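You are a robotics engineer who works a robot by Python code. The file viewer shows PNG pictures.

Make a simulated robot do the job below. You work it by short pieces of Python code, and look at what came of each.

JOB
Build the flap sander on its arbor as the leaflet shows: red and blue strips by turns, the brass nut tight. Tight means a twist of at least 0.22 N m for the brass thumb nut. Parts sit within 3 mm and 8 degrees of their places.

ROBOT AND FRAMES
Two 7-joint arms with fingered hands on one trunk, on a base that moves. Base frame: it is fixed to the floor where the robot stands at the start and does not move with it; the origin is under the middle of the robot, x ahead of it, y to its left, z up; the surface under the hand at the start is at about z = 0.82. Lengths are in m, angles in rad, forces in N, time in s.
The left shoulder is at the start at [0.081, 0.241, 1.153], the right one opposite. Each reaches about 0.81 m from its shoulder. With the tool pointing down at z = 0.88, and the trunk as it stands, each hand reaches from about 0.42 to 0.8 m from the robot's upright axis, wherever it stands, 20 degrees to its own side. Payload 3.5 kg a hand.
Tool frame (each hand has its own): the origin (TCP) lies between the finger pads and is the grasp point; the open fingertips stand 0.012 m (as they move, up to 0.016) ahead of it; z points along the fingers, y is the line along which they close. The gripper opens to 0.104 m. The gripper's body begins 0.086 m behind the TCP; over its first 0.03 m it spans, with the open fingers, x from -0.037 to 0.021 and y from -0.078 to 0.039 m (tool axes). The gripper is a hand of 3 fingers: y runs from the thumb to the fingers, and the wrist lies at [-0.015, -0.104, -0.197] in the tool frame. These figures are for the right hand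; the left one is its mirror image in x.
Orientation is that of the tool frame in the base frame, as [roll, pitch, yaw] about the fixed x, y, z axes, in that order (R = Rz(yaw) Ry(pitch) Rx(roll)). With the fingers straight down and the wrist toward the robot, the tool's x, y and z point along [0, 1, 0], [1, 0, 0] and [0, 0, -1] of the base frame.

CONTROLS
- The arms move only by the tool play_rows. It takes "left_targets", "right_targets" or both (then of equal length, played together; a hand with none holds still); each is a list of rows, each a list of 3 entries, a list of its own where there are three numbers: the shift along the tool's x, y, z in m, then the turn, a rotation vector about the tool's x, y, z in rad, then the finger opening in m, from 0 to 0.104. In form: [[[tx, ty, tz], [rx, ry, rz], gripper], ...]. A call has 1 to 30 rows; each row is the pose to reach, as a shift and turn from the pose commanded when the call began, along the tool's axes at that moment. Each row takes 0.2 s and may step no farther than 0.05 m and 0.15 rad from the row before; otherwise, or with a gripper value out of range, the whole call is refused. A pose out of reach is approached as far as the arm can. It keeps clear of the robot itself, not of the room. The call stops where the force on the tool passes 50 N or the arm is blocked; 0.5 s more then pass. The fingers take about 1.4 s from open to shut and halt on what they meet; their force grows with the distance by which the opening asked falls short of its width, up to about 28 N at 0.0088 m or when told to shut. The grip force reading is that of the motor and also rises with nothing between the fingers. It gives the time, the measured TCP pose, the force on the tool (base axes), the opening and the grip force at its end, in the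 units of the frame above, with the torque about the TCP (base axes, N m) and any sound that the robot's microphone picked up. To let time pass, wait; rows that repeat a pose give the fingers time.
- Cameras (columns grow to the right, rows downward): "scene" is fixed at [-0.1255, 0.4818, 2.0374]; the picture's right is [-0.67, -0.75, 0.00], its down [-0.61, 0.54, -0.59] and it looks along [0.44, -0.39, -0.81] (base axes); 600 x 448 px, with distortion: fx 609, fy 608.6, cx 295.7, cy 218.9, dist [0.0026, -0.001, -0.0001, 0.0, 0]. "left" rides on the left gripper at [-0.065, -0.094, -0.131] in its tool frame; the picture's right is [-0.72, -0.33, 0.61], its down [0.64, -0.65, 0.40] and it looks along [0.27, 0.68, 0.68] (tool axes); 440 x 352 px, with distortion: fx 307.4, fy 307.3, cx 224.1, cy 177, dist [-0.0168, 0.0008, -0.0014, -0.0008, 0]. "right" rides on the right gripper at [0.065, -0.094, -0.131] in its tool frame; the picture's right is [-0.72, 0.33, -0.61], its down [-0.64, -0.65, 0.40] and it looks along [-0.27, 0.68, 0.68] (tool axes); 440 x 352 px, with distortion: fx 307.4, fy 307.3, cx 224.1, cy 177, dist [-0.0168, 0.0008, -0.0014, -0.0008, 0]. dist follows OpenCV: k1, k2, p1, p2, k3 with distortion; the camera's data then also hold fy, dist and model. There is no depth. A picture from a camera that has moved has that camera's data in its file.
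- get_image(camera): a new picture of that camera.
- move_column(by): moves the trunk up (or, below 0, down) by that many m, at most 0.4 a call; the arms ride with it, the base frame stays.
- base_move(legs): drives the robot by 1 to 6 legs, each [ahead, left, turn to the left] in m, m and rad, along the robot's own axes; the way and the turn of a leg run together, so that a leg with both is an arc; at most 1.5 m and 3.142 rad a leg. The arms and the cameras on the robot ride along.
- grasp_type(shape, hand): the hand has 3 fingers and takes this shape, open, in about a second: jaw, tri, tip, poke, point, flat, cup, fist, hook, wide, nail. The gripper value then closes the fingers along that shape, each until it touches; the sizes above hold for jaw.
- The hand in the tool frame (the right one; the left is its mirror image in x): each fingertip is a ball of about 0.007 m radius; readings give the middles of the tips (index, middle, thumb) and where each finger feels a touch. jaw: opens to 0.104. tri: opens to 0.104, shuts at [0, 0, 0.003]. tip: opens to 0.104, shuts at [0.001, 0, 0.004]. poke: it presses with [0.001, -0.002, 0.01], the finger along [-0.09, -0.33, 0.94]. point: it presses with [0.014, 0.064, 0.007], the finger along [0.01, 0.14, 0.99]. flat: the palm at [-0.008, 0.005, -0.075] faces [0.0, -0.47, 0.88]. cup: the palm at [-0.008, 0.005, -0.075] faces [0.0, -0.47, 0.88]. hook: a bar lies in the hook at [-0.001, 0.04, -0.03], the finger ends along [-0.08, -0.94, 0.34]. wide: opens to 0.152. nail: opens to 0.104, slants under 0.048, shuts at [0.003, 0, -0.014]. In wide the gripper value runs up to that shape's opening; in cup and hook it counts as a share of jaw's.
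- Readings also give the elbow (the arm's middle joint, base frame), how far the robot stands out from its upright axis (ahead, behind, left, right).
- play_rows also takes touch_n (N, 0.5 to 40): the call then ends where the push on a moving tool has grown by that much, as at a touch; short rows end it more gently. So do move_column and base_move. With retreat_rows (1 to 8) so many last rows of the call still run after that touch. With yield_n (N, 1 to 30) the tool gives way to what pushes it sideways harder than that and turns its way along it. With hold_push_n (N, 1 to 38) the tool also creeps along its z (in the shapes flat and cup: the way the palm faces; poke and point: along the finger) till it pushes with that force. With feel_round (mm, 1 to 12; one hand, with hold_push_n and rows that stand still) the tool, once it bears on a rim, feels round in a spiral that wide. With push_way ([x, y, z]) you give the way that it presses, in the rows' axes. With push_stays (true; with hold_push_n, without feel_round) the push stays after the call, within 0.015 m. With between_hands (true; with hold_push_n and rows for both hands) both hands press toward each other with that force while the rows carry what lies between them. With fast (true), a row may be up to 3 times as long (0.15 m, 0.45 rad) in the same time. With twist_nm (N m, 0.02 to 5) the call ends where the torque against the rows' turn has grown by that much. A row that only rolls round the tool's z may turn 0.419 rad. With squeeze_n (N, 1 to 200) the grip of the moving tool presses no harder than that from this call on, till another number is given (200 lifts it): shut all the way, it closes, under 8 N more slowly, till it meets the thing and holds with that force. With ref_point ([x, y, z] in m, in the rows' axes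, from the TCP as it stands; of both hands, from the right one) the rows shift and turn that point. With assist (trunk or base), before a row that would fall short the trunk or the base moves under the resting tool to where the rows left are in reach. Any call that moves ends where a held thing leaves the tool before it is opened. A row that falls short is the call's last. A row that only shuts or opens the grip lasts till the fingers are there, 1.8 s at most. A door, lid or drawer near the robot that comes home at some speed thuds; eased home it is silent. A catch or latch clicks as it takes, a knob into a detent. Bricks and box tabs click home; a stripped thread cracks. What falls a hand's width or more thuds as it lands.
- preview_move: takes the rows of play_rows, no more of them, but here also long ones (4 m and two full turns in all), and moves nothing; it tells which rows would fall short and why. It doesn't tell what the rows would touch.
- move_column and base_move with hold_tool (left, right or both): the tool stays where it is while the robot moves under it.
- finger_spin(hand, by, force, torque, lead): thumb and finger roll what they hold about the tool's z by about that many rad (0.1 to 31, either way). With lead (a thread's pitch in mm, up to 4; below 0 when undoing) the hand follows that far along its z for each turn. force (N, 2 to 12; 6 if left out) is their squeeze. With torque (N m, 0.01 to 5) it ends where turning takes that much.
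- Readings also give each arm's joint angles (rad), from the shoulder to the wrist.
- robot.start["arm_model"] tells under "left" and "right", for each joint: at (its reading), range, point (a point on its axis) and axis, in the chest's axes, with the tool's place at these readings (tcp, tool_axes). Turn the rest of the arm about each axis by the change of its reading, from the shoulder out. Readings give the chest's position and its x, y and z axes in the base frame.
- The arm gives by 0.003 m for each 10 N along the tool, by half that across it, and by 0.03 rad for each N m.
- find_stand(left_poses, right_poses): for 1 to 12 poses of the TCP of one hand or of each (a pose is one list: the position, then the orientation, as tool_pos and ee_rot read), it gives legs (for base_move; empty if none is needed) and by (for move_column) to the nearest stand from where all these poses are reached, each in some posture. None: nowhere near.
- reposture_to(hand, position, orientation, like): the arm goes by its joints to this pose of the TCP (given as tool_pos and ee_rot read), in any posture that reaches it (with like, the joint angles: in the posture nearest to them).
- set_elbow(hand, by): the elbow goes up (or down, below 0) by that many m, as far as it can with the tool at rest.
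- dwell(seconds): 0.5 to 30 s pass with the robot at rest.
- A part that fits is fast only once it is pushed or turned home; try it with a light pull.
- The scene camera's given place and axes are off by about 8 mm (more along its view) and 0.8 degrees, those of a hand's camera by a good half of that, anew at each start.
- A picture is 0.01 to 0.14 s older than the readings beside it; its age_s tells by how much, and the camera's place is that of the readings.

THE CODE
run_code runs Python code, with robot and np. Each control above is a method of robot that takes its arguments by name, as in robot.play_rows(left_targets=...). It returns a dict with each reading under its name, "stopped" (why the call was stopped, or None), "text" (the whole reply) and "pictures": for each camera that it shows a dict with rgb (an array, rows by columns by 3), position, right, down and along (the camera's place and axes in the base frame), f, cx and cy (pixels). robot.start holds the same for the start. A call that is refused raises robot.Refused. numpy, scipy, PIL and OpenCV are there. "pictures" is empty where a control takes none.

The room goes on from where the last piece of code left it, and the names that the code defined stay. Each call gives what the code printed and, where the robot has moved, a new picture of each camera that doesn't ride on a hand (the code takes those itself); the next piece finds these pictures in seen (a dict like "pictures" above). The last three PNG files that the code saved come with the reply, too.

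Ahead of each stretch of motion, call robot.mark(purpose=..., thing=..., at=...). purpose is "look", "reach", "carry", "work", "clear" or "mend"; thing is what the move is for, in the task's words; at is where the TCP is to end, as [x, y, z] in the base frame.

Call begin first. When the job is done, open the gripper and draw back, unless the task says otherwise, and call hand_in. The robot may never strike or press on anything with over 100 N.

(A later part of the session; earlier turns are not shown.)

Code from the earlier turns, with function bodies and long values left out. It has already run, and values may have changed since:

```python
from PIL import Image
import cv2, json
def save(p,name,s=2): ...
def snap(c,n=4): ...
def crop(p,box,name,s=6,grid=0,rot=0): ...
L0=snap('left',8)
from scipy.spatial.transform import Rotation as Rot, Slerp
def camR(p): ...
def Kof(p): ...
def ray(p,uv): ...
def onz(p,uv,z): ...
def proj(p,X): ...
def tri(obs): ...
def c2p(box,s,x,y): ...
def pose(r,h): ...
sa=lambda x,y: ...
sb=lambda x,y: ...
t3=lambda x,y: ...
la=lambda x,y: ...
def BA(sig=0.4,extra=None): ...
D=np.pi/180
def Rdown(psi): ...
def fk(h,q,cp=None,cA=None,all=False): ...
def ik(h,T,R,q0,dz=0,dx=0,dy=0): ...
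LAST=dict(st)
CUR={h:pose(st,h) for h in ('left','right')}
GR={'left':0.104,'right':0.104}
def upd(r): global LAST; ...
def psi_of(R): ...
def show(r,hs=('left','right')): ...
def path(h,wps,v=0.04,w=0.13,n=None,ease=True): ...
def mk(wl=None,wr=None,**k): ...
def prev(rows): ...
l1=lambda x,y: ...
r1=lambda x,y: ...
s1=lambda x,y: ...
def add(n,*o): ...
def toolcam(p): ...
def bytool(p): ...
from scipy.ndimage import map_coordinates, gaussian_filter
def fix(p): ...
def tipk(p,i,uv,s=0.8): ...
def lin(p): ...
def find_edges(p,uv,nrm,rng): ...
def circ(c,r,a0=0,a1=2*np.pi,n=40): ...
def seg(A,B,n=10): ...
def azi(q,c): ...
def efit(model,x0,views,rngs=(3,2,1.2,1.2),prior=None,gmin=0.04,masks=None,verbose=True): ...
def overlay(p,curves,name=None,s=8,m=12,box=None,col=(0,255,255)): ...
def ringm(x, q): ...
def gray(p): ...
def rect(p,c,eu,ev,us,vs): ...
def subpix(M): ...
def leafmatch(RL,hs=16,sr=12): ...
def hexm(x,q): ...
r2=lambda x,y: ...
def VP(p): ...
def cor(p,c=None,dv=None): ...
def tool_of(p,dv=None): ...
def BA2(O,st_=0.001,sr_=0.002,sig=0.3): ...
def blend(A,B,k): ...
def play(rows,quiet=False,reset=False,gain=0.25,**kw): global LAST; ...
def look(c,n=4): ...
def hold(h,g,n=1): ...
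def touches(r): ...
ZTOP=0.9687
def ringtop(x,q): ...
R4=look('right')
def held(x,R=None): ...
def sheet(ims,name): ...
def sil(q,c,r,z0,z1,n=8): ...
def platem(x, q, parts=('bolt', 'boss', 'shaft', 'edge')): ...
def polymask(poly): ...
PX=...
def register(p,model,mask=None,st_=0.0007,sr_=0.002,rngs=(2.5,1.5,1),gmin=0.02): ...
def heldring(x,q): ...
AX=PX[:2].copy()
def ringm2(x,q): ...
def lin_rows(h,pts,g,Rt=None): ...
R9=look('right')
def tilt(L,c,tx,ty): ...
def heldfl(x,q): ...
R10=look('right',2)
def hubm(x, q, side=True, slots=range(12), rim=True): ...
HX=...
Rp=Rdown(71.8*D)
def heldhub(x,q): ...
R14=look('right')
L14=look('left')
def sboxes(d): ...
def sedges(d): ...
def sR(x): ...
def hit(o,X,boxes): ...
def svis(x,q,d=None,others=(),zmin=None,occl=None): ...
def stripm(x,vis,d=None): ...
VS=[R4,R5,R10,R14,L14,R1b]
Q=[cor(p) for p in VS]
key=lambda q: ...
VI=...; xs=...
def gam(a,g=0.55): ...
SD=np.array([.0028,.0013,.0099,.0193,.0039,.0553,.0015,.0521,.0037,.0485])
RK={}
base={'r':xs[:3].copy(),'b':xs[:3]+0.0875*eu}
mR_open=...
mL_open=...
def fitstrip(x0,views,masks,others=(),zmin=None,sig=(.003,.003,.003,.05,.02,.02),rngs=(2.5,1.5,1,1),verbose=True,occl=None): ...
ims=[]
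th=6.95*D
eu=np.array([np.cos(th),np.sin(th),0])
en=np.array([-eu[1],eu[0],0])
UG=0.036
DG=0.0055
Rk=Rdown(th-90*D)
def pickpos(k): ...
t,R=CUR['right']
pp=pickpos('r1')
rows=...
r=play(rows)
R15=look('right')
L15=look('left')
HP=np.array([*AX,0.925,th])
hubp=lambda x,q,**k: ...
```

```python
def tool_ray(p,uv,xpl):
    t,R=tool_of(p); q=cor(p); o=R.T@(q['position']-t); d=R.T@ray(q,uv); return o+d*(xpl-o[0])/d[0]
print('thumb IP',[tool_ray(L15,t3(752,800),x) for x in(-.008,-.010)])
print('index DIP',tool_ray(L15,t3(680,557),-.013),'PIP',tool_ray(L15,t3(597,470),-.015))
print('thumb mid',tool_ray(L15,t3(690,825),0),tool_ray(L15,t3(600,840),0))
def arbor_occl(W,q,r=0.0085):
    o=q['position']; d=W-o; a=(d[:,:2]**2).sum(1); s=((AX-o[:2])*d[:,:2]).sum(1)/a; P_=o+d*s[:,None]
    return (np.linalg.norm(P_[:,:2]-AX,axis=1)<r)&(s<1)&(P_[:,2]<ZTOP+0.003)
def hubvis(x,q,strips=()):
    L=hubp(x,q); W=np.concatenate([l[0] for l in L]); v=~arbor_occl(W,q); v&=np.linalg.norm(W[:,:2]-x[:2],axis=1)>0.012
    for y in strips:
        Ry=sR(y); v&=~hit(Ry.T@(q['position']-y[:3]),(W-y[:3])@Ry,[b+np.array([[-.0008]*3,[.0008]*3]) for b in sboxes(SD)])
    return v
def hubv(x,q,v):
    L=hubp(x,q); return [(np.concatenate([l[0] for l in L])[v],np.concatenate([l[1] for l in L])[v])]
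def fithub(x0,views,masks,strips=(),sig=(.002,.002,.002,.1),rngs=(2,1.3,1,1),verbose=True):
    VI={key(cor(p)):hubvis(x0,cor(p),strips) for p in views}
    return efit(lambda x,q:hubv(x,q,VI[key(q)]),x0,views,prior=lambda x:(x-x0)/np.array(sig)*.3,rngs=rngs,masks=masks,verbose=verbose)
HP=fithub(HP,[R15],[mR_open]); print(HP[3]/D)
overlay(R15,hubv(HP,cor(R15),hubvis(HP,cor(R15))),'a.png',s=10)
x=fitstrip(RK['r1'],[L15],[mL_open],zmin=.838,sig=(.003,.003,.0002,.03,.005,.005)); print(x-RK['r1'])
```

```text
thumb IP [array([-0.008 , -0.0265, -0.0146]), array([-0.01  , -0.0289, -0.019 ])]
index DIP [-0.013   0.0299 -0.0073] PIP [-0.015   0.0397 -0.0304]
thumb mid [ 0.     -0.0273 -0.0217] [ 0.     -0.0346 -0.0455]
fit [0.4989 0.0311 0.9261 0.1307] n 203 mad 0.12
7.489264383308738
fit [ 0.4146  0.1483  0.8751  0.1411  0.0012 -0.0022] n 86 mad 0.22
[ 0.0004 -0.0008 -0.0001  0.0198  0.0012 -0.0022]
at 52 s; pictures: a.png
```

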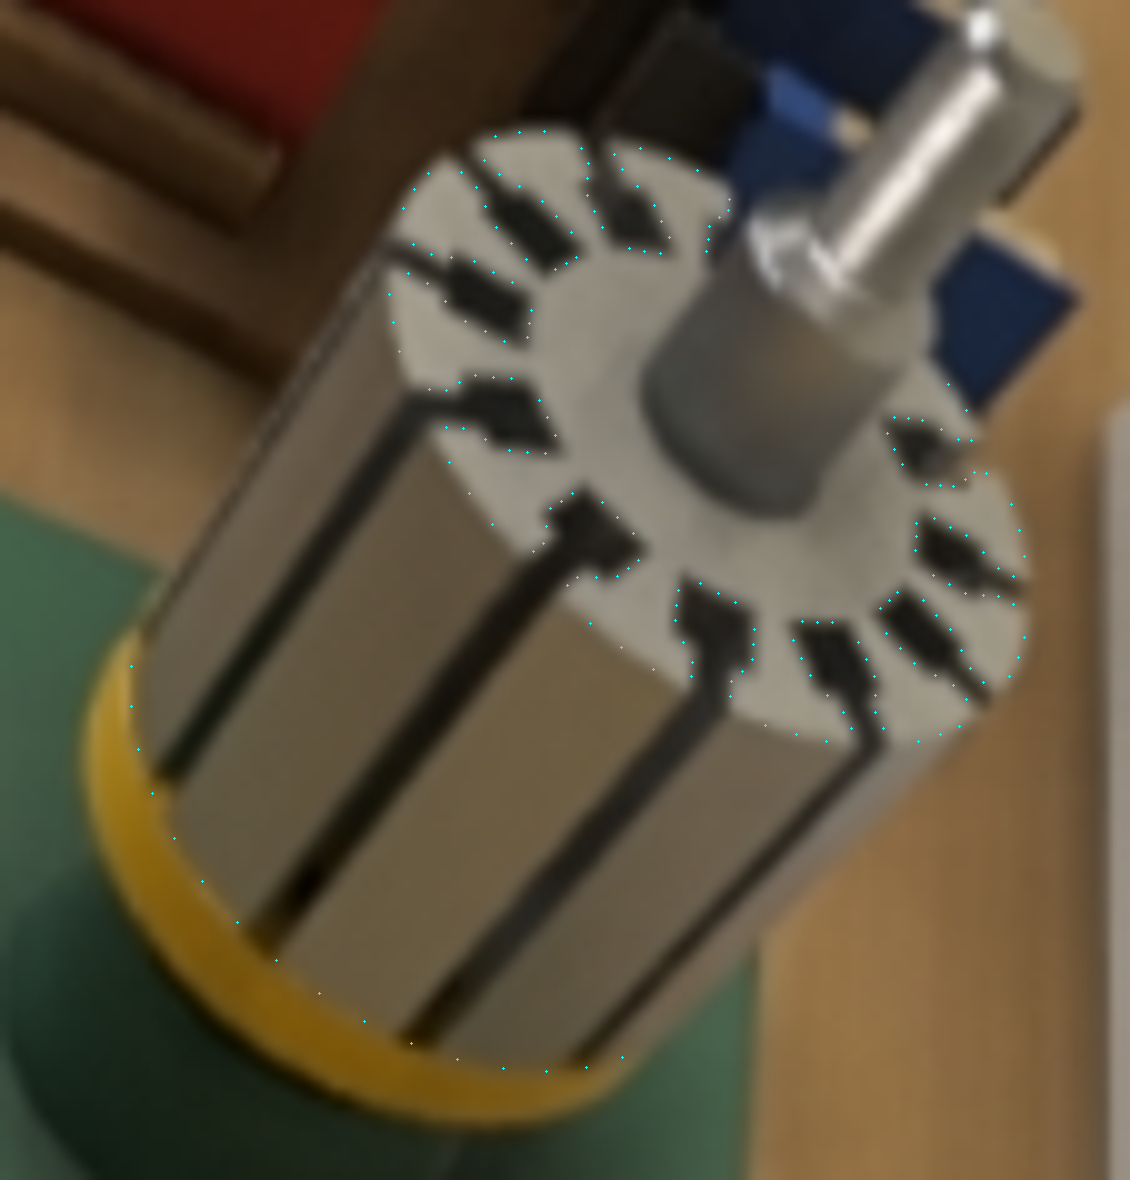

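```python
CUR['left']=tool_of(L15); CUR['right']=tool_of(R15)
rows=path('left',[(pickpos('r1'),Rk,0.021)],v=0.012); rows.append([rows[-1][0],rows[-1][1],0.0]); rows.append(rows[-1])
r=play({'left':rows},squeeze_n=15); print(r['left_fingertips'])
L16=look('left')
mL_shut=polymask([(0,140),(115,105),(150,115),(200,145),(225,180),(250,215),(247,232),(240,240),(258,244),(266,270),(262,285),(235,300),(200,315),(200,352),(0,352)])
x=fitstrip(RK['r1'],[L16],[mL_shut],zmin=.838,others=[RK['r2']],sig=(.003,.003,.0003,.05,.03,.03)); print(x-RK['r1'])
overlay(L16,stripm(x,svis(x,cor(L16),zmin=.838,others=[RK['r2']])),'a.png',s=8,m=25);
```

```text
left meas-pred mm [ 0.4 -0.7  1.5] mrad [ 0.8 -1.9  0.7] CUR [0.4499 0.1535 0.8697]
t 54.7 stopped None
  left [0.4503 0.1528 0.8712] psi -83.0 z [ 0.0019  0.0008 -1.    ] F [-0.5, 0.3, 0.2] M [0.0, 0.01, -0.02] w 0.0052 g 15.2
   left_mean force: [-0.01, 0.19, 0.4] | left_touch: [[-0.0057, 0.0043, 0.0034], [0.0118, 0.0027, 0.0037], [-0.0006, -0.0038, 0.0027]] | right_mean force: [-0.03, -0.15, 0.3] | left joints allow a turn about the tool's z of: [2.793, -2.967]
[[-0.0064, 0.0082, 0.0028], [0.0106, 0.0082, 0.0034], [0.0001, -0.0107, 0.0025]]
fit [ 0.4141  0.1476  0.8751  0.2111 -0.0035 -0.0368] n 50 mad 0.26
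[-0.0001 -0.0015 -0.0001  0.0898 -0.0035 -0.0368]
at 55 s; pictures: scene, a.png
```

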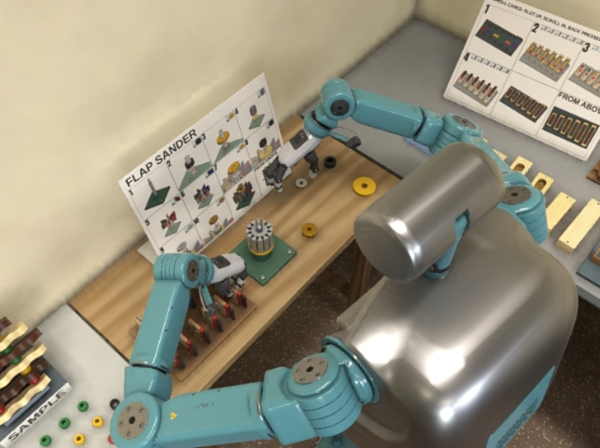

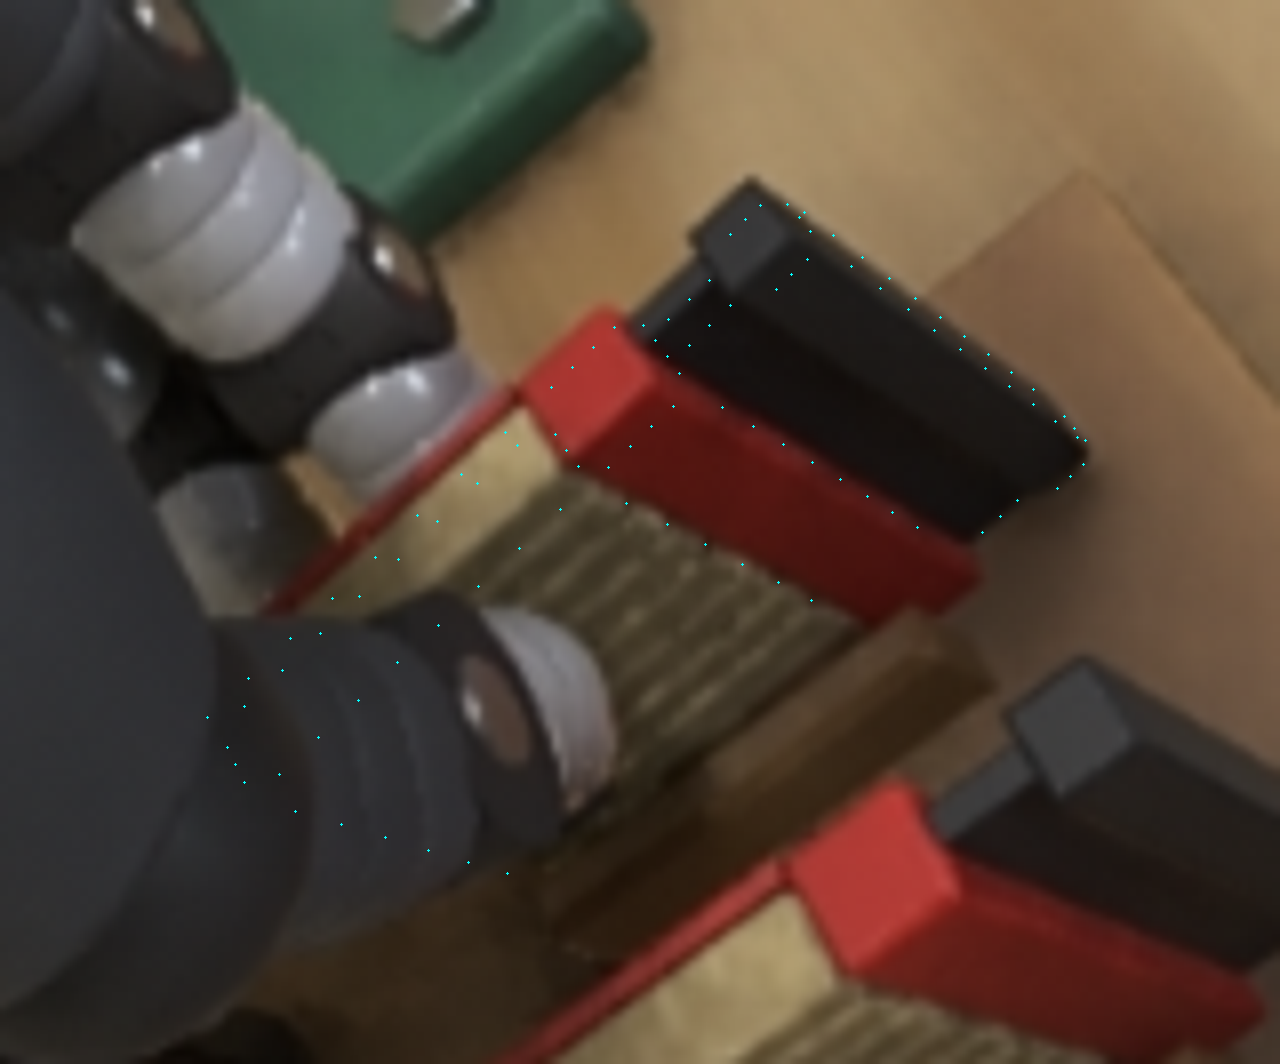

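```python
def gradimg(p,s=0.8):
    k='_gr%.1f'%s
    if k not in p:
        im=np.sqrt(lin(p)); gx=np.stack([gaussian_filter(im[...,c],s,order=(0,1)) for c in range(3)],-1); gy=np.stack([gaussian_filter(im[...,c],s,order=(1,0)) for c in range(3)],-1)
        p[k]=np.concatenate([gx,gy],-1)
    return p[k]
def escore(p,q,X,T,mask,s=0.8):
    uv=proj(q,X); t=proj(q,X+1e-4*T)-uv; t/=np.linalg.norm(t,axis=1)[:,None]
    G=cv2.remap(gradimg(p,s)[...,:3].copy() if False else gradimg(p,s),uv[None,:,0].astype(np.float32),uv[None,:,1].astype(np.float32),cv2.INTER_LINEAR)[0] if False else np.stack([map_coordinates(gradimg(p,s)[...,c],[uv[:,1],uv[:,0]],order=1) for c in range(6)],-1)
    g=np.linalg.norm(-t[:,1:2]*G[:,:3]+t[:,0:1]*G[:,3:],axis=1); return np.sum(np.tanh(g/0.06)*(mask(uv) if mask else 1))
def coarse(x0,views,masks,sig,others=(),zmin=None,occl=None,N=150,it=6,seed=0):
    rg=np.random.default_rng(seed); Q_=[cor(p) for p in views]; X,T=sedges(SD); VI=[svis(x0,q,zmin=zmin,others=others,occl=occl) for q in Q_]
    mu=np.array(x0,float); C=np.diag(np.array(sig,float)**2)
    for i in range(it):
        S=rg.multivariate_normal(mu,C,N); sc=[]
        for x in S:
            R=sR(x); W=X@R.T+x[:3]; TT=T@R.T
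            sc.append(sum(escore(p,q,W[v],TT[v],m,1.5 if i<2 else 0.8) for p,q,v,m in zip(views,Q_,VI,masks))-0.5*np.sum(((x-x0)/sig)**2))
        E=S[np.argsort(sc)[-N//7:]]; C=0.7*np.cov(E.T)+0.3*C*0.5; mu=E.mean(0)
    return mu
sg=np.array([.002,.003,.0005,.06,.02,.04])
x=coarse(RK['r1'],[L16],[mL_shut],sg,[RK['r2']],.838); print(x-RK['r1'])
x=fitstrip(x,[L16],[mL_shut],zmin=.838,others=[RK['r2']],sig=(.003,.003,.0003,.05,.03,.03),rngs=(1.5,1,1)); print(x-RK['r1'])
x2=fitstrip(RK['r2'],[L16],[mL_shut],zmin=.838,sig=(.003,.003,.0003,.05,.03,.03)); print(x2-RK['r2'])
overlay(L16,stripm(x,svis(x,cor(L16),zmin=.838,others=[RK['r2']]))+stripm(x2,svis(x2,cor(L16),zmin=.838)),'a.png',s=7,m=10);
t,R=CUR['left']; print('in tool',R.T@(x[:3]-t),R.T@sR(x))
```

```text
[ 0.0006 -0.0033  0.0001  0.0593  0.0077  0.0034]
fit [0.4154 0.1455 0.8753 0.1912 0.0203 0.0134] n 70 mad 0.14
[ 0.0012 -0.0036  0.0001  0.0699  0.0203  0.0134]
fit [ 0.4103  0.1855  0.8752  0.1327  0.0128 -0.005 ] n 96 mad 0.22
[ 0.0006 -0.0005  0.      0.0114  0.0128 -0.005 ]
in tool [-0.0353  0.0037 -0.0056] [[ 0.9974 -0.0696  0.0212]
 [-0.0698 -0.9975  0.012 ]
 [ 0.0203 -0.0134 -0.9997]]
at 55 s; pictures: a.png
```

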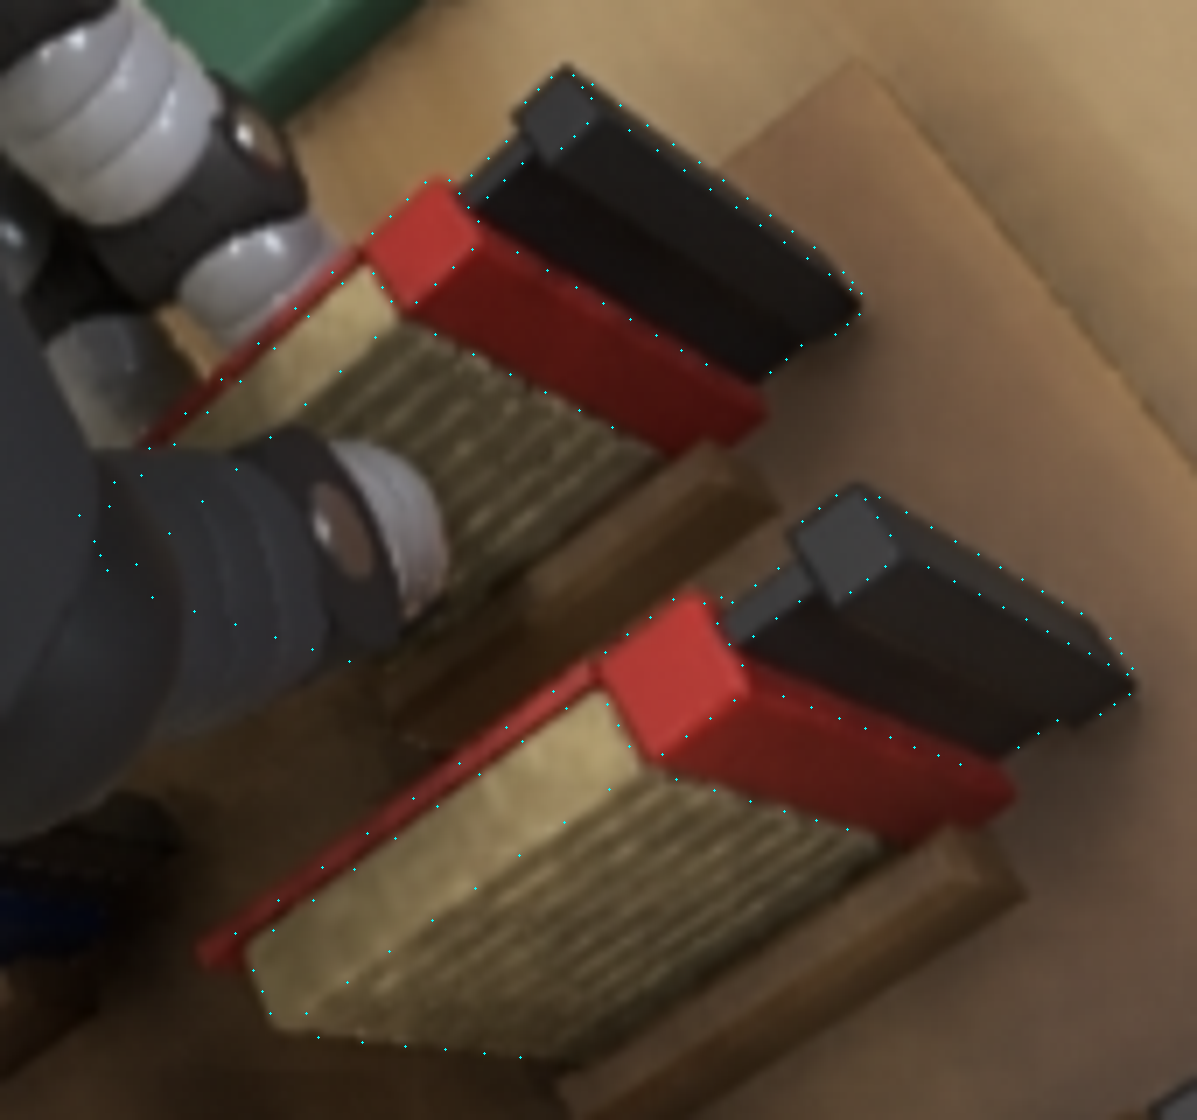

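```python
RSLOT=0.0211
def inhand(x,pose_=None):
    t,R=pose_ or CUR['left']; return R.T@(x[:3]-t),R.T@sR(x)
def fromhand(IH,pose_=None):
    t,R=pose_ or CUR['left']; return np.r_[t+R@IH[0],Rot.from_matrix(R@IH[1]).as_euler('ZYX')]
def slot_yaw(HP,phi): return HP[3]+np.round((phi-HP[3])/(np.pi/6))*np.pi/6
def tool_for(IH,HP,phi,zb,dr=0):
    a=slot_yaw(HP,phi); Rs=sR([0,0,0,a,0,0]); p=np.r_[HP[:2]+(RSLOT+dr)*np.array([np.cos(a),np.sin(a)]),zb+SD[9]]
    R=Rs@IH[1].T; return p-R@IH[0],R
x[4]*=.5;x[5]*=.5
IH=inhand(x); ZH=0.9258
tp,tR=tool_for(IH,HP,th,ZH+0.007); t,R=CUR['left']
robot.mark(purpose='carry',thing='red strip',at=[float(tp[0]),float(tp[1]),0.921])
rows=mk([(t+[0,0,0.022],R,0),(t+[0.008,-0.003,0.075],R,0),(tp+0.065*en-0.018*eu+[0,0,0.008],tR,0),(tp+0.02*en+[0,0,0.004],tR,0),(tp,tR,0)],None,v=0.03)
r=play(rows); print(r['left_fingertips'])
L17=look('left');R17=look('right')
xs=fromhand(IH)
def both(pl,pr,xs,HP,name='a.png',strips=()):
    ims=[]
    for p,s in((pl,6),(pr,7)):
        q=cor(p); ims.append(overlay(p,stripm(xs,svis(xs,q,occl=arbor_occl))+hubv(HP,q,hubvis(HP,q,[xs,*strips])),s=s,m=8))
    sheet(ims,name)
both(L17,R17,xs,HP); sheet([np.array(Image.fromarray(p['rgb']).resize((880,704),Image.LANCZOS)) for p in (L17,R17)],'b.png')
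```

```text
left meas-pred mm [-0.3 -0.2  1. ] mrad [ 7.5  2.1 -3.8] CUR [0.5548 0.0396 0.9763]
t 57.1 stopped None
  left [0.5546 0.0394 0.977 ] psi -86.7 z [ 0.0089  0.0021 -1.    ] F [0.0, 0.6, -0.2] M [0.02, -0.03, 0.03] w 0.005 g 14.7
   left_touch: [[-0.006, 0.0036, 0.0031], [0.0099, 0.0031, 0.0029], [0.0001, -0.0046, 0.0031]] | left joints allow a turn about the tool's z of: [0.873, -3.316]
[[-0.0064, 0.0082, 0.0028], [0.0106, 0.0082, 0.0034], [0.0001, -0.0098, 0.0032]]
at 57 s; pictures: scene, a.png, b.png
```

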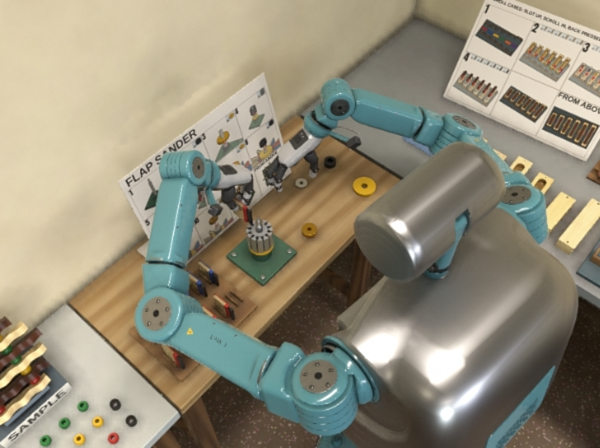

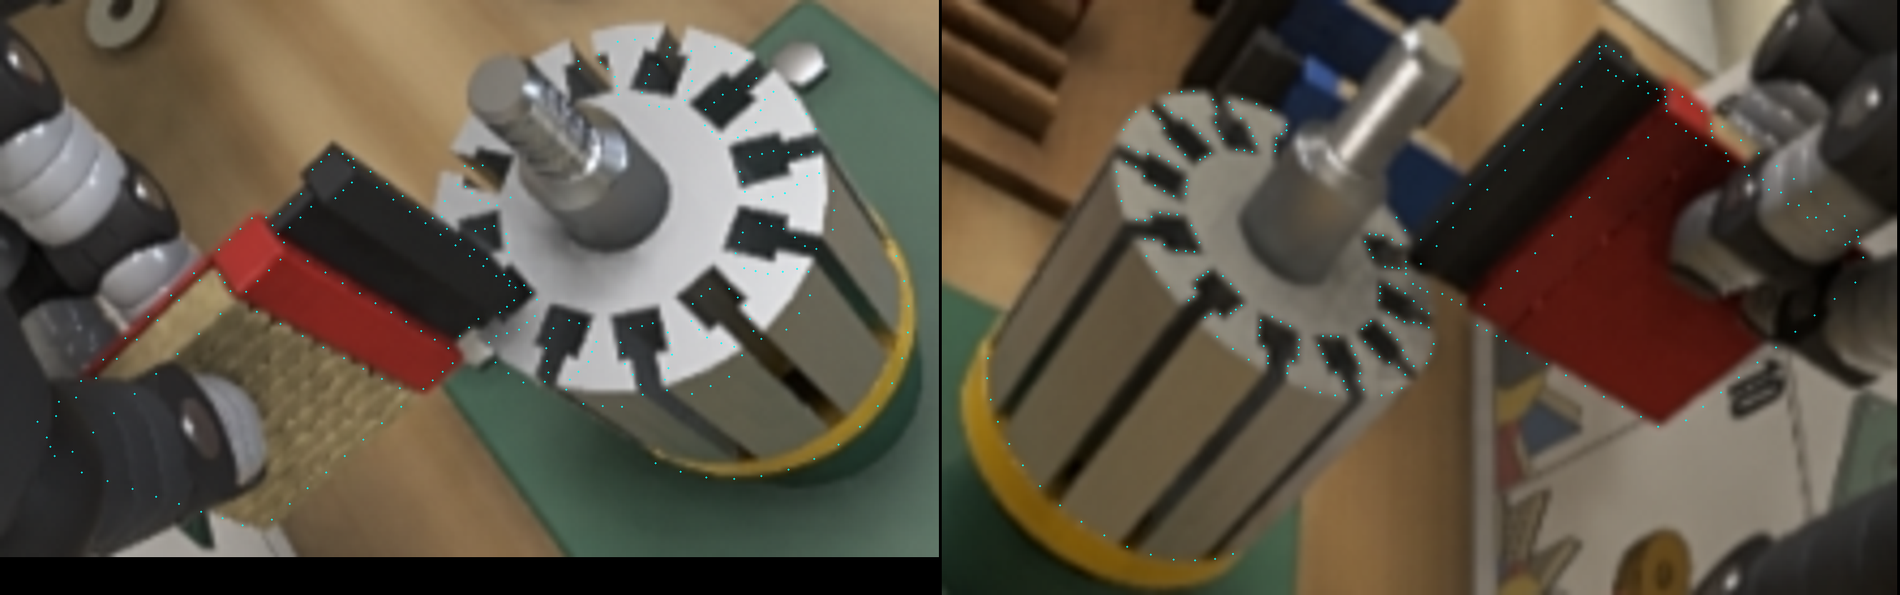

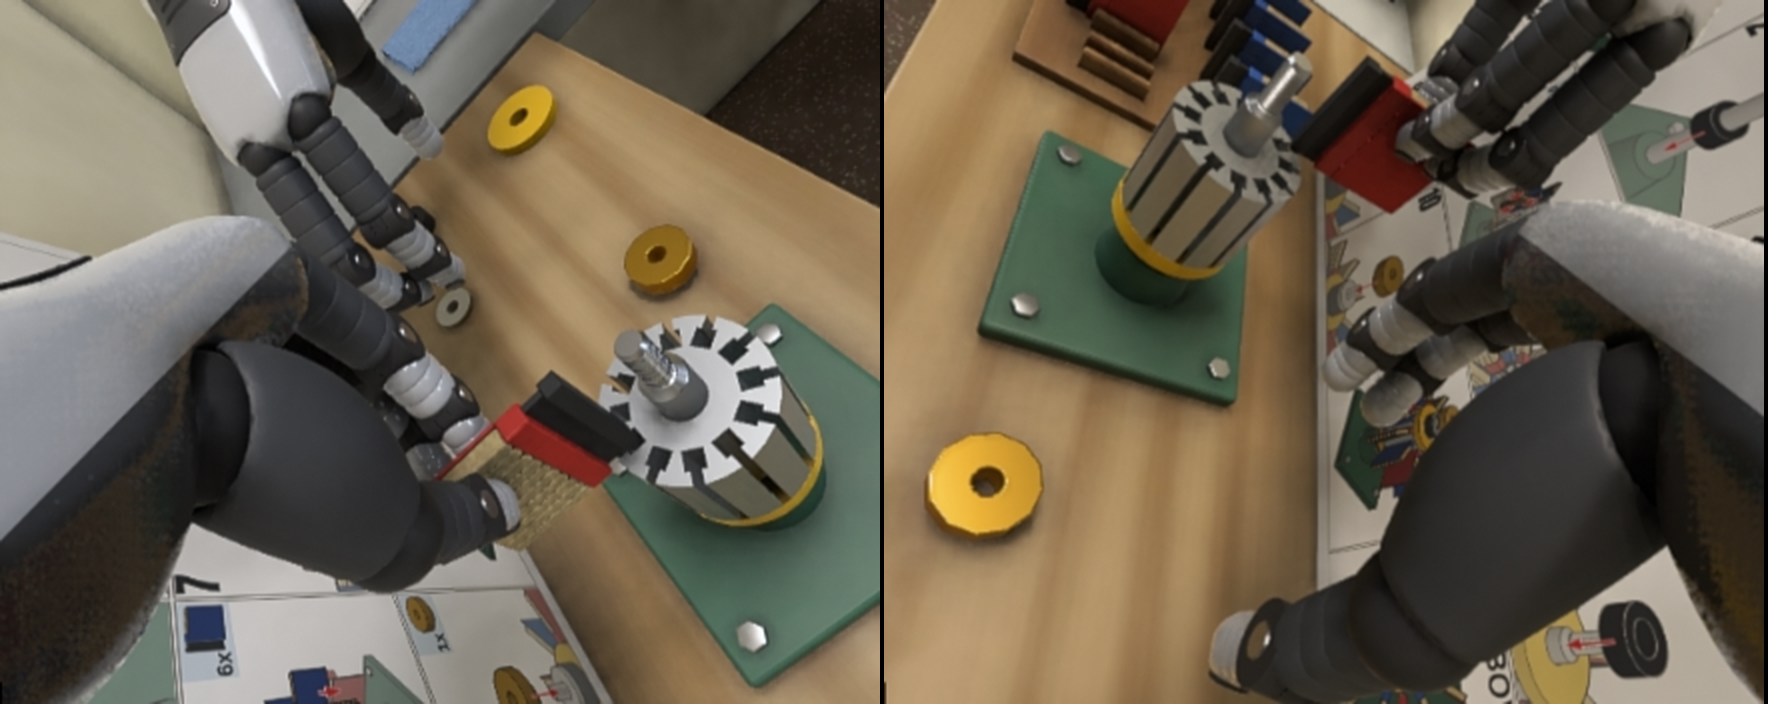

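```python
def sedges(d):
    hh,nh,u1,u2,bh,u3,ft,u4,bs,H=d; E=[]
    def e(a,b,n): E.append(seg(a,b,n))
    m=.0007
    e([-hh,-hh+m,0],[-hh,hh-m,0],4)
    for s in(1,-1):
        e([-hh+m,s*hh,0],[hh-m,s*hh,0],4); e([hh+m,s*nh,0],[u1-m,s*nh,0],3)
        e([hh+.002,s*nh,-H],[u1-m,s*nh,-H],3)
    for z in(0,-H):
        for s in(1,-1): e([u1+m,s*bh,z],[u2-m,s*bh,z],5)
        e([u2+m,-bh,z],[u3-m,-bh,z],12); e([u2+m,bs,z],[u4-m,bs,z],12)
    e([u1,-bh+m,0],[u1,bh-m,0],4); e([u2,-bh+ft+m,0],[u2,bs-m,0],3); e([u4,-bh+ft+m,0],[u4,bs-m,0],3); e([u2+m,-bh+ft,0],[u4-m,-bh+ft,0],8)
    for u,n_,k,lo in((-hh,hh,14,.008),(-hh,-hh,14,.008),(u1,bh,14,.002),(u1,-bh,14,.002),(u3,-bh,10,.002),(u4,bs,8,.002),(u2,bh,12,.002)): e([u,n_,-.002],[u,n_,-H+lo],k)
    return np.concatenate([a for a,b in E]),np.concatenate([b for a,b in E])
def finger_occl(pose_):
    t,R=pose_
    caps=[([-.006,.008,.003],[-.006,.021,-.009],.009),([-.006,.021,-.009],[-.006,.033,-.032],.011),([-.006,.033,-.032],[-.006,.03,-.08],.012),
          ([.011,.008,.003],[.012,.021,-.009],.009),([.012,.021,-.009],[.013,.033,-.032],.011),([.013,.033,-.032],[.014,.03,-.08],.012),
          ([0,-.0105,.003],[0,-.02,-.017],.0105),([0,-.02,-.017],[0,-.032,-.05],.014)]
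    S=[(t+R@(np.array(a)+(np.array(b)-a)*u),r_) for a,b,r_ in caps for u in np.linspace(0,1,6)]
    def f(W,q):
        o=q['position']; d=W-o; L=np.linalg.norm(d,axis=1); d=d/L[:,None]; occ=arbor_occl(W,q)
        for c,r_ in S:
            s=d@(c-o); occ|=(np.linalg.norm(o+d*s[:,None]-c,axis=1)<r_)&(s-r_*.5<L)
        return occ
    return f
def platevis(q,xs=None,strips=(),parts=('bolt','edge')):
    L=platem(PX,q,parts); X=np.concatenate([l[0] for l in L]);T=np.concatenate([l[1] for l in L]); v=np.ones(len(X),bool)
    o=q['position']; d=X-o
    for z in np.linspace(0.852,0.927,9):
        P_=o+d*((z-o[2])/d[:,2])[:,None]; v&=np.linalg.norm(P_[:,:2]-AX,axis=1)>0.032
    for y in ([xs] if xs is not None else [])+list(strips):
        Ry=sR(y); v&=~hit(Ry.T@(o-y[:3]),(X-y[:3])@Ry,[b+np.array([[-.004]*3,[.004]*3]) for b in sboxes(SD)])
    return [(X[v],T[v])]
RREF=R15['dv'].copy()
def measure(pl,pr,xs,HP,strips=(),wide=True,name='a.png'):
    HP=fithub(HP,[pr],[mR_open],[xs,*strips],sig=(.002,.002,.0002,.1),rngs=(2,1.3,1),verbose=False)
    register(pl,lambda q:hubv(HP,q,hubvis(HP,q,[xs,*strips]))+platevis(q,xs,strips),mL_shut,st_=0.0012,sr_=0.002,rngs=(4,2.5,1.5,1) if wide else (2,1.3,1))
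    HP=fithub(HP,[pr,pl],[mR_open,mL_shut],[xs,*strips],sig=(.002,.002,.0003,.1),rngs=(1,1),verbose=False)
    register(pl,lambda q:hubv(HP,q,hubvis(HP,q,[xs,*strips]))+platevis(q,xs,strips),mL_shut,st_=0.0012,sr_=0.002,rngs=(1,1))
    ps=tool_of(pl); x=fromhand(IH,ps); oc=finger_occl(ps)
    if wide: x=coarse(x,[pl,pr],[mL_shut,mR_open],np.array([.0012,.0015,.001,.03,.02,.03]),strips,occl=oc,N=120,it=5)
    x=fitstrip(x,[pl,pr],[mL_shut,mR_open],strips,sig=(.003,.003,.003,.05,.05,.05),rngs=(1.5,1,1),occl=oc)
    a=slot_yaw(HP,th); e=np.array([np.cos(a),np.sin(a),0]); n=np.array([-e[1],e[0],0]); b=x[:3]+sR(x)@[0,0,-SD[9]]; d=b-HP[:3]
    print('hub',HP,'slot yaw %.1f'%(a/D),'| tip: radial %.2f tang %.2f above %.2f mm'%((d@e-RSLOT)*1e3,d@n*1e3,d[2]*1e3),'yaw %.1f pitch %.1f roll %.1f'%((x[3]-a)/D,x[4]/D,x[5]/D))
    ims=[overlay(p,stripm(x,svis(x,cor(p),others=strips,occl=oc))+hubv(HP,cor(p),hubvis(HP,cor(p),[x,*strips])),s=s,m=5) for p,s in((pl,6),(pr,7))]
    sheet(ims,name)
    return x,HP
print(R17['dv']-RREF)
HP[2]=0.9258
xs,HP=measure(L17,R17,xs,HP)
sheet([gam(np.array(Image.fromarray(p['rgb']).crop(b).resize((900,900),Image.BICUBIC))) for p,b in((L17,(285,195,340,250)),(R17,(185,45,235,95)))],'b.png')
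```

```text
[ 0.0001 -0.0005 -0.0005  0.0006  0.0019 -0.    ]
register left [ 0.49  1.74 -1.97 -1.25  1.12 -1.36] sd [0.07 0.17 0.26 1.58 0.92 1.17] n 218
register left [ 0.01 -0.03 -0.15 -1.83  0.06 -0.49] sd [0.07 0.17 0.25 1.51 0.89 1.14] n 220
fit [ 0.5198  0.0366  0.9819  0.1195  0.0279 -0.0083] n 167 mad 0.18
hub [0.4989 0.0311 0.9258 0.1318] slot yaw 7.6 | tip: radial -0.92 tang 2.37 above 7.58 mm yaw -0.7 pitch 1.6 roll -0.5
at 57 s; pictures: a.png, b.png
```

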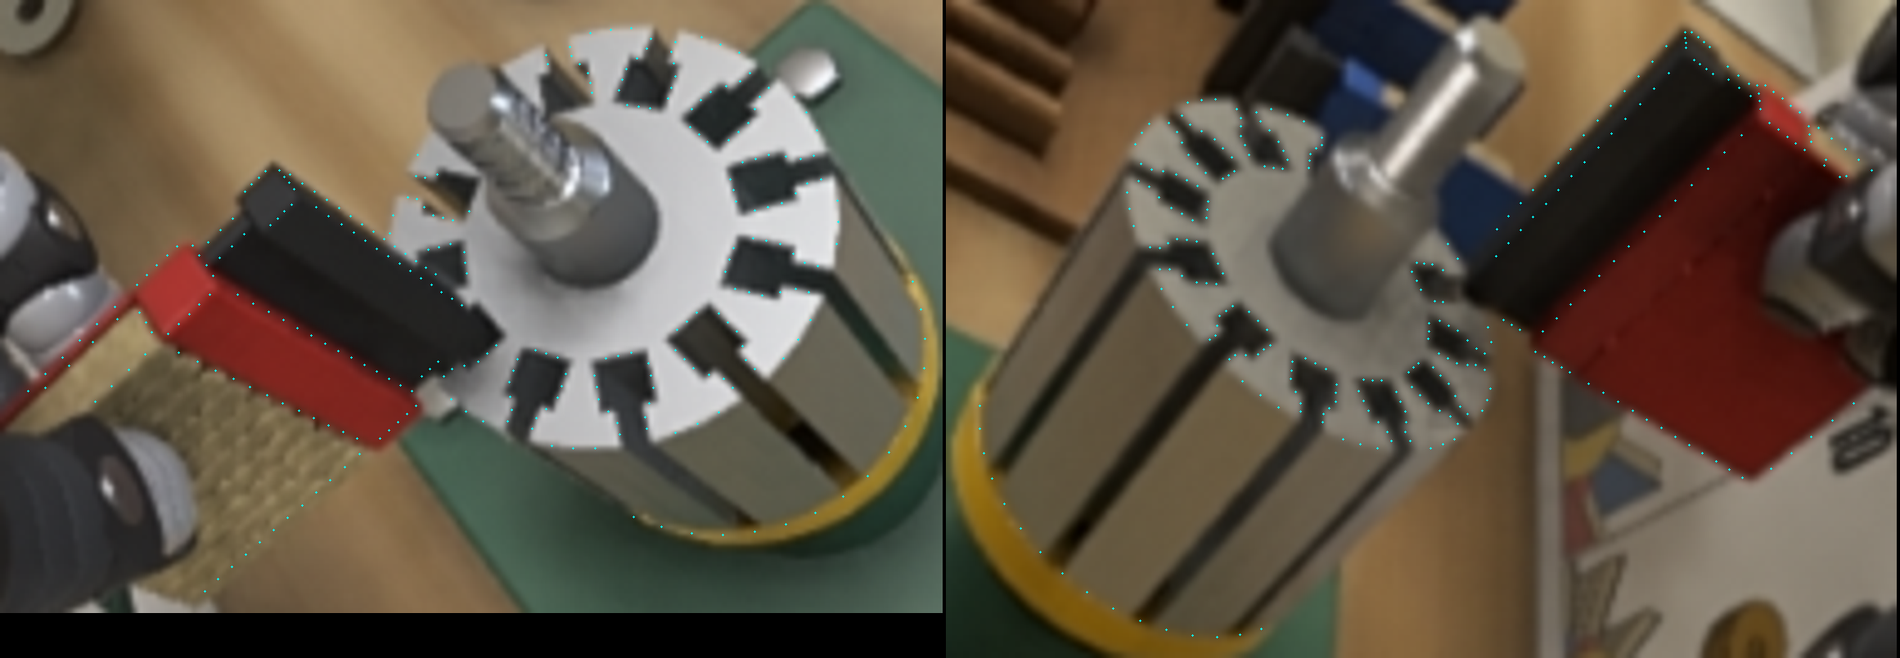

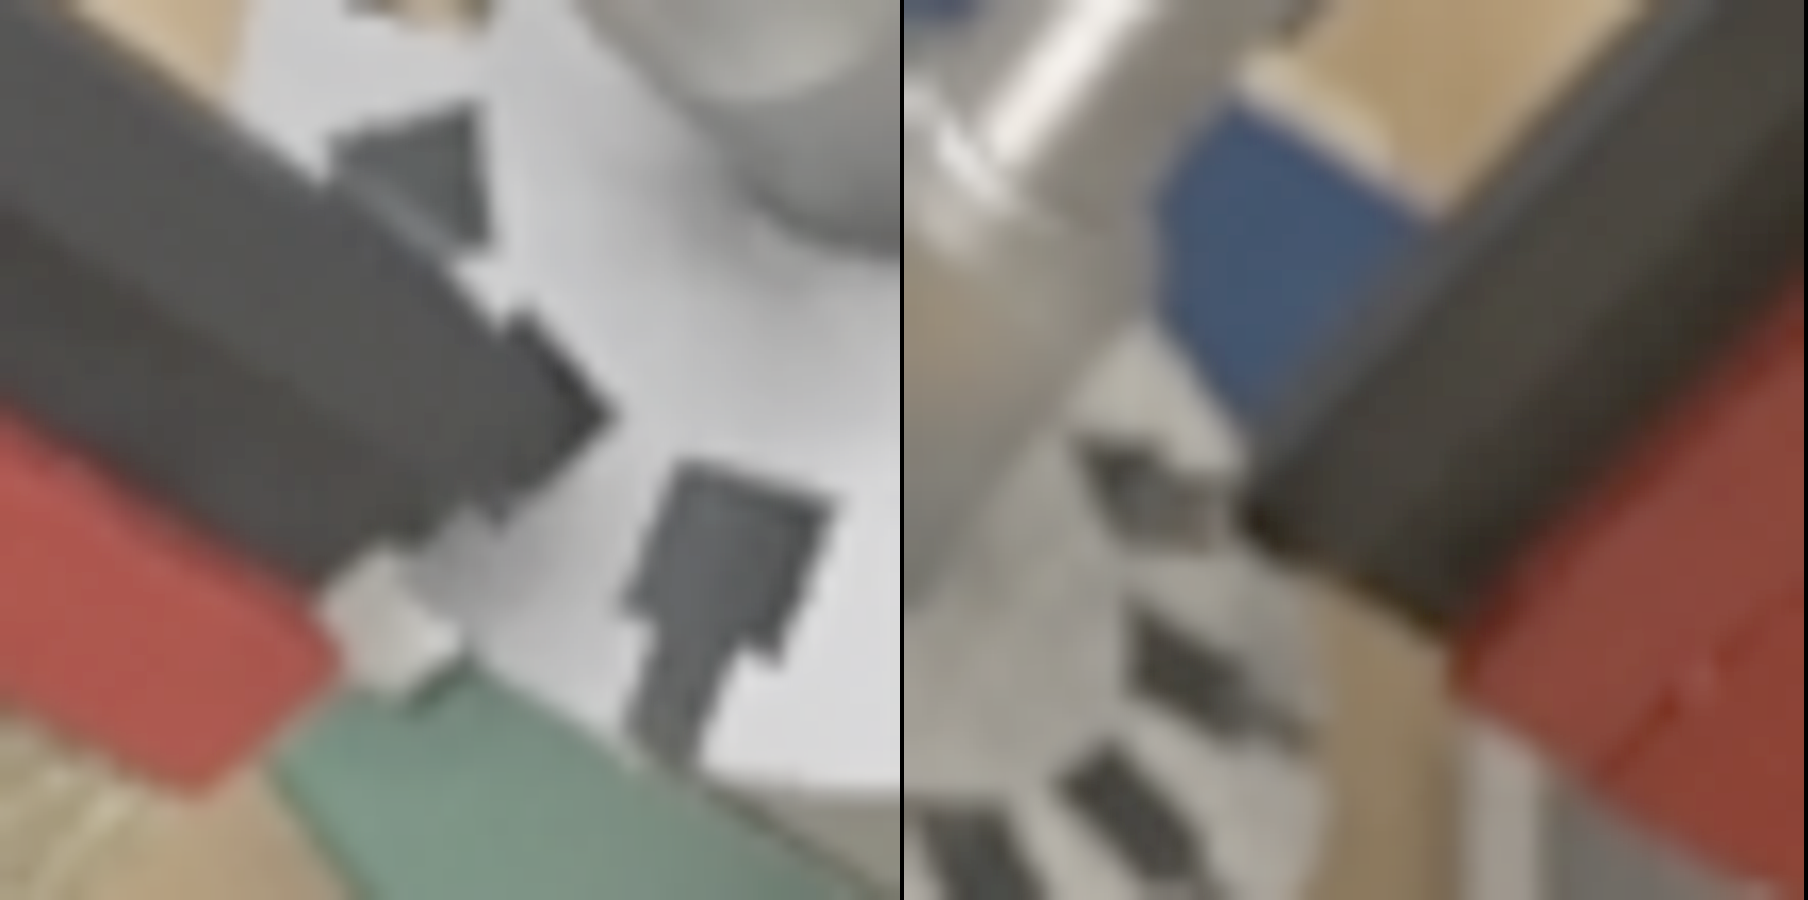

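```python
CUR['left']=tool_of(L17); IH=inhand(xs); print(IH)
tp,tR=tool_for(IH,HP,th,HP[2]+0.002)
r=play({'left':path('left',[(tp,tR,0)],v=0.003,ease=False)})
L18=look('left');R18=look('right')
xs,HP=measure(L18,R18,fromhand(IH),HP,wide=False); print(inhand(xs,tool_of(L18)))
```

```text
(array([-0.0356,  0.0026, -0.008 ]), array([[ 0.9974, -0.0617,  0.0362],
       [-0.0616, -0.9981, -0.0029],
       [ 0.0363,  0.0007, -0.9993]]))
left meas-pred mm [-1.5 -3.2  3.3] mrad [ 4.  -5.5  2.1] CUR [0.5539 0.0358 0.9729]
t 57.8 stopped None
  left [0.5539 0.0358 0.9729] psi -85.9 z [ 0.0414  0.0096 -0.9991] F [0.6, 0.9, 0.3] M [0.01, 0.01, 0.02] w 0.005 g 15.4
   left_touch: [[-0.006, 0.0036, 0.0029], [0.0098, 0.0028, 0.0034], [0.0007, -0.0046, 0.0031]] | left joints allow a turn about the tool's z of: [0.873, -3.316]
register left [-0.04  0.59  0.26  1.32 -3.    1.25] sd [0.14 0.24 0.44 1.47 1.12 1.4 ] n 104
register left [-0.08 -0.11 -0.03  0.9  -1.12  1.07] sd [0.13 0.24 0.39 1.43 1.06 1.3 ] n 106
fit [ 0.5187  0.0302  0.9786  0.1403 -0.0072  0.0024] n 168 mad 0.20
hub [0.4989 0.0311 0.9258 0.1299] slot yaw 7.4 | tip: radial -1.22 tang -3.26 above 4.33 mm yaw 0.6 pitch -0.4 roll 0.1
(array([-0.0351,  0.0034, -0.0071]), array([[ 0.9971, -0.0658,  0.0392],
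       [-0.0656, -0.9978, -0.0056],
       [ 0.0395,  0.003 , -0.9992]]))
at 58 s; pictures: scene, a.png
```

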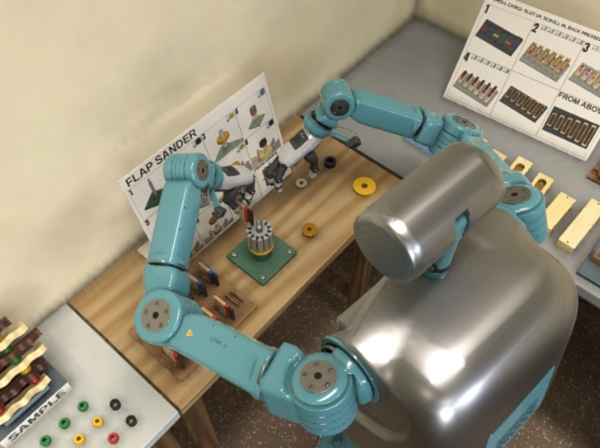

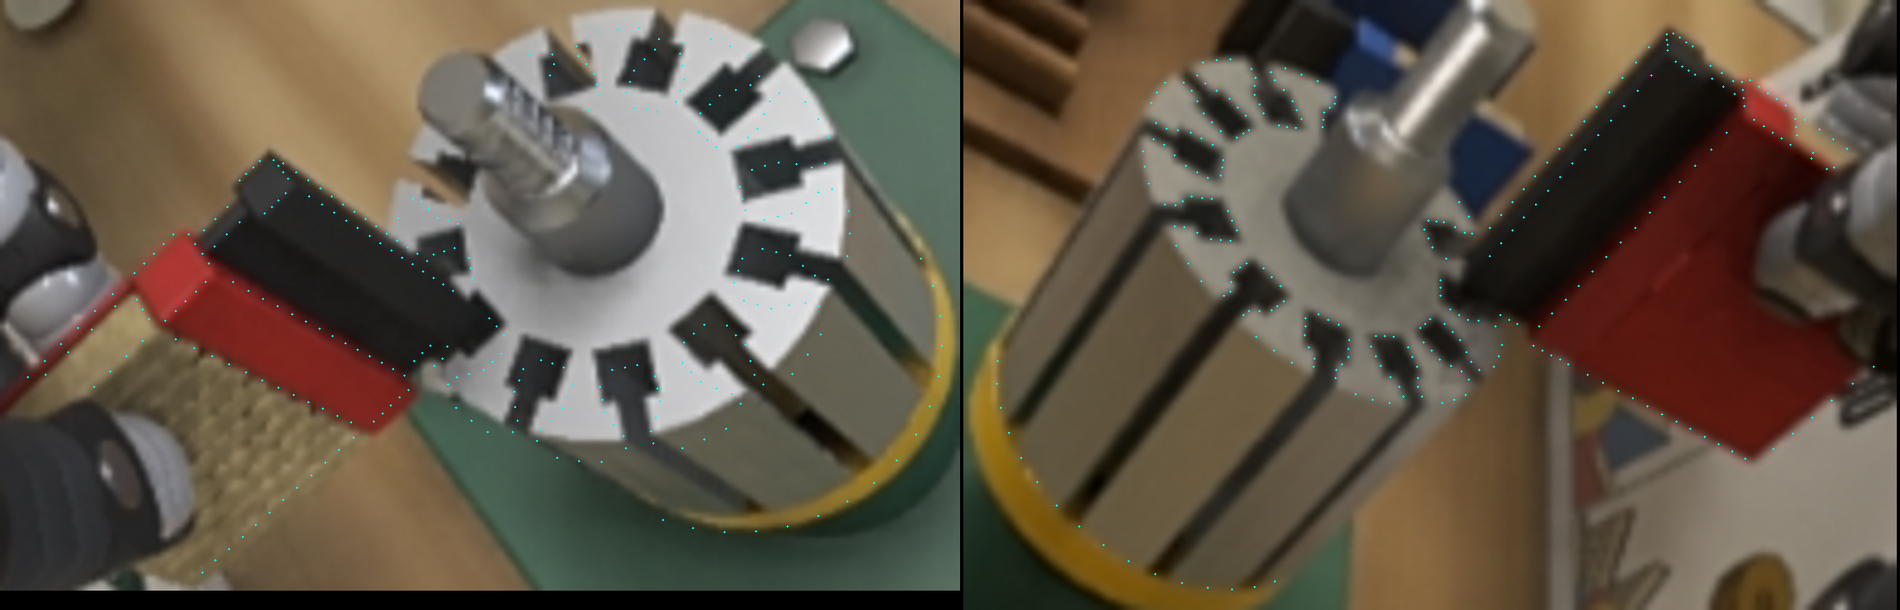

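```python
import inspect
def play(rows,quiet=False,reset=False,gain=0.0,**kw):
    global LAST
    r=robot.play_rows(**{h+'_targets':x for h,x in rows.items()},**kw); LAST=r
    for h,x in rows.items():
        GR[h]=x[-1][2]; t,R=CUR[h]; pred=(t+R@np.array(x[-1][0]),R@Rot.from_rotvec(x[-1][1]).as_matrix()); meas=pose(r,h)
        far=np.linalg.norm(pred[0]-meas[0])>0.008
        big=np.linalg.norm(x[-1][0])>0.03
        if r['stopped'] or reset or far or 'hold_push_n' in kw or 'yield_n' in kw: CUR[h]=meas
        else: CUR[h]=blend(pred,meas,gain if big else 0)
        PRED[h]=pred
        if not quiet: print(h,'meas-pred mm',np.round((meas[0]-pred[0])*1e3,1),'mrad',np.round(Rot.from_matrix(meas[1]@pred[1].T).as_rotvec()*1e3,1),'CUR',CUR[h][0])
    if not quiet: show(r,tuple(rows))
    return r
PRED={}
def setpose(p,ps):
    t,R=pose(p['read'],p['cam']); p['dv']=np.r_[ps[0]-t,Rot.from_matrix(ps[1]@R.T).as_rotvec()]
CUR['left']=(tp,tR); setpose(L18,CUR['left'])
xs,HP=measure(L18,R18,fromhand(IH),HP,wide=True); print(inhand(xs,tool_of(L18)))
```

```text
register left [ 0.07 -0.95  1.09 -0.77 -0.79  0.04] sd [0.06 0.16 0.24 1.51 0.92 1.14] n 209
register left [-0.01  0.03  0.06 -0.28 -0.26 -0.09] sd [0.06 0.16 0.24 1.51 0.92 1.14] n 206
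fit [ 0.5198  0.0329  0.9775  0.1319  0.0006 -0.0029] n 172 mad 0.19
hub [0.4989 0.031  0.9258 0.1319] slot yaw 7.6 | tip: radial -0.10 tang -1.00 above 3.14 mm yaw -0.0 pitch 0.0 roll -0.2
(array([-0.0356,  0.0026, -0.0081]), array([[ 0.9974, -0.0619,  0.0376],
       [-0.0618, -0.9981, -0.0048],
       [ 0.0378,  0.0025, -0.9993]]))
at 58 s; pictures: a.png
```

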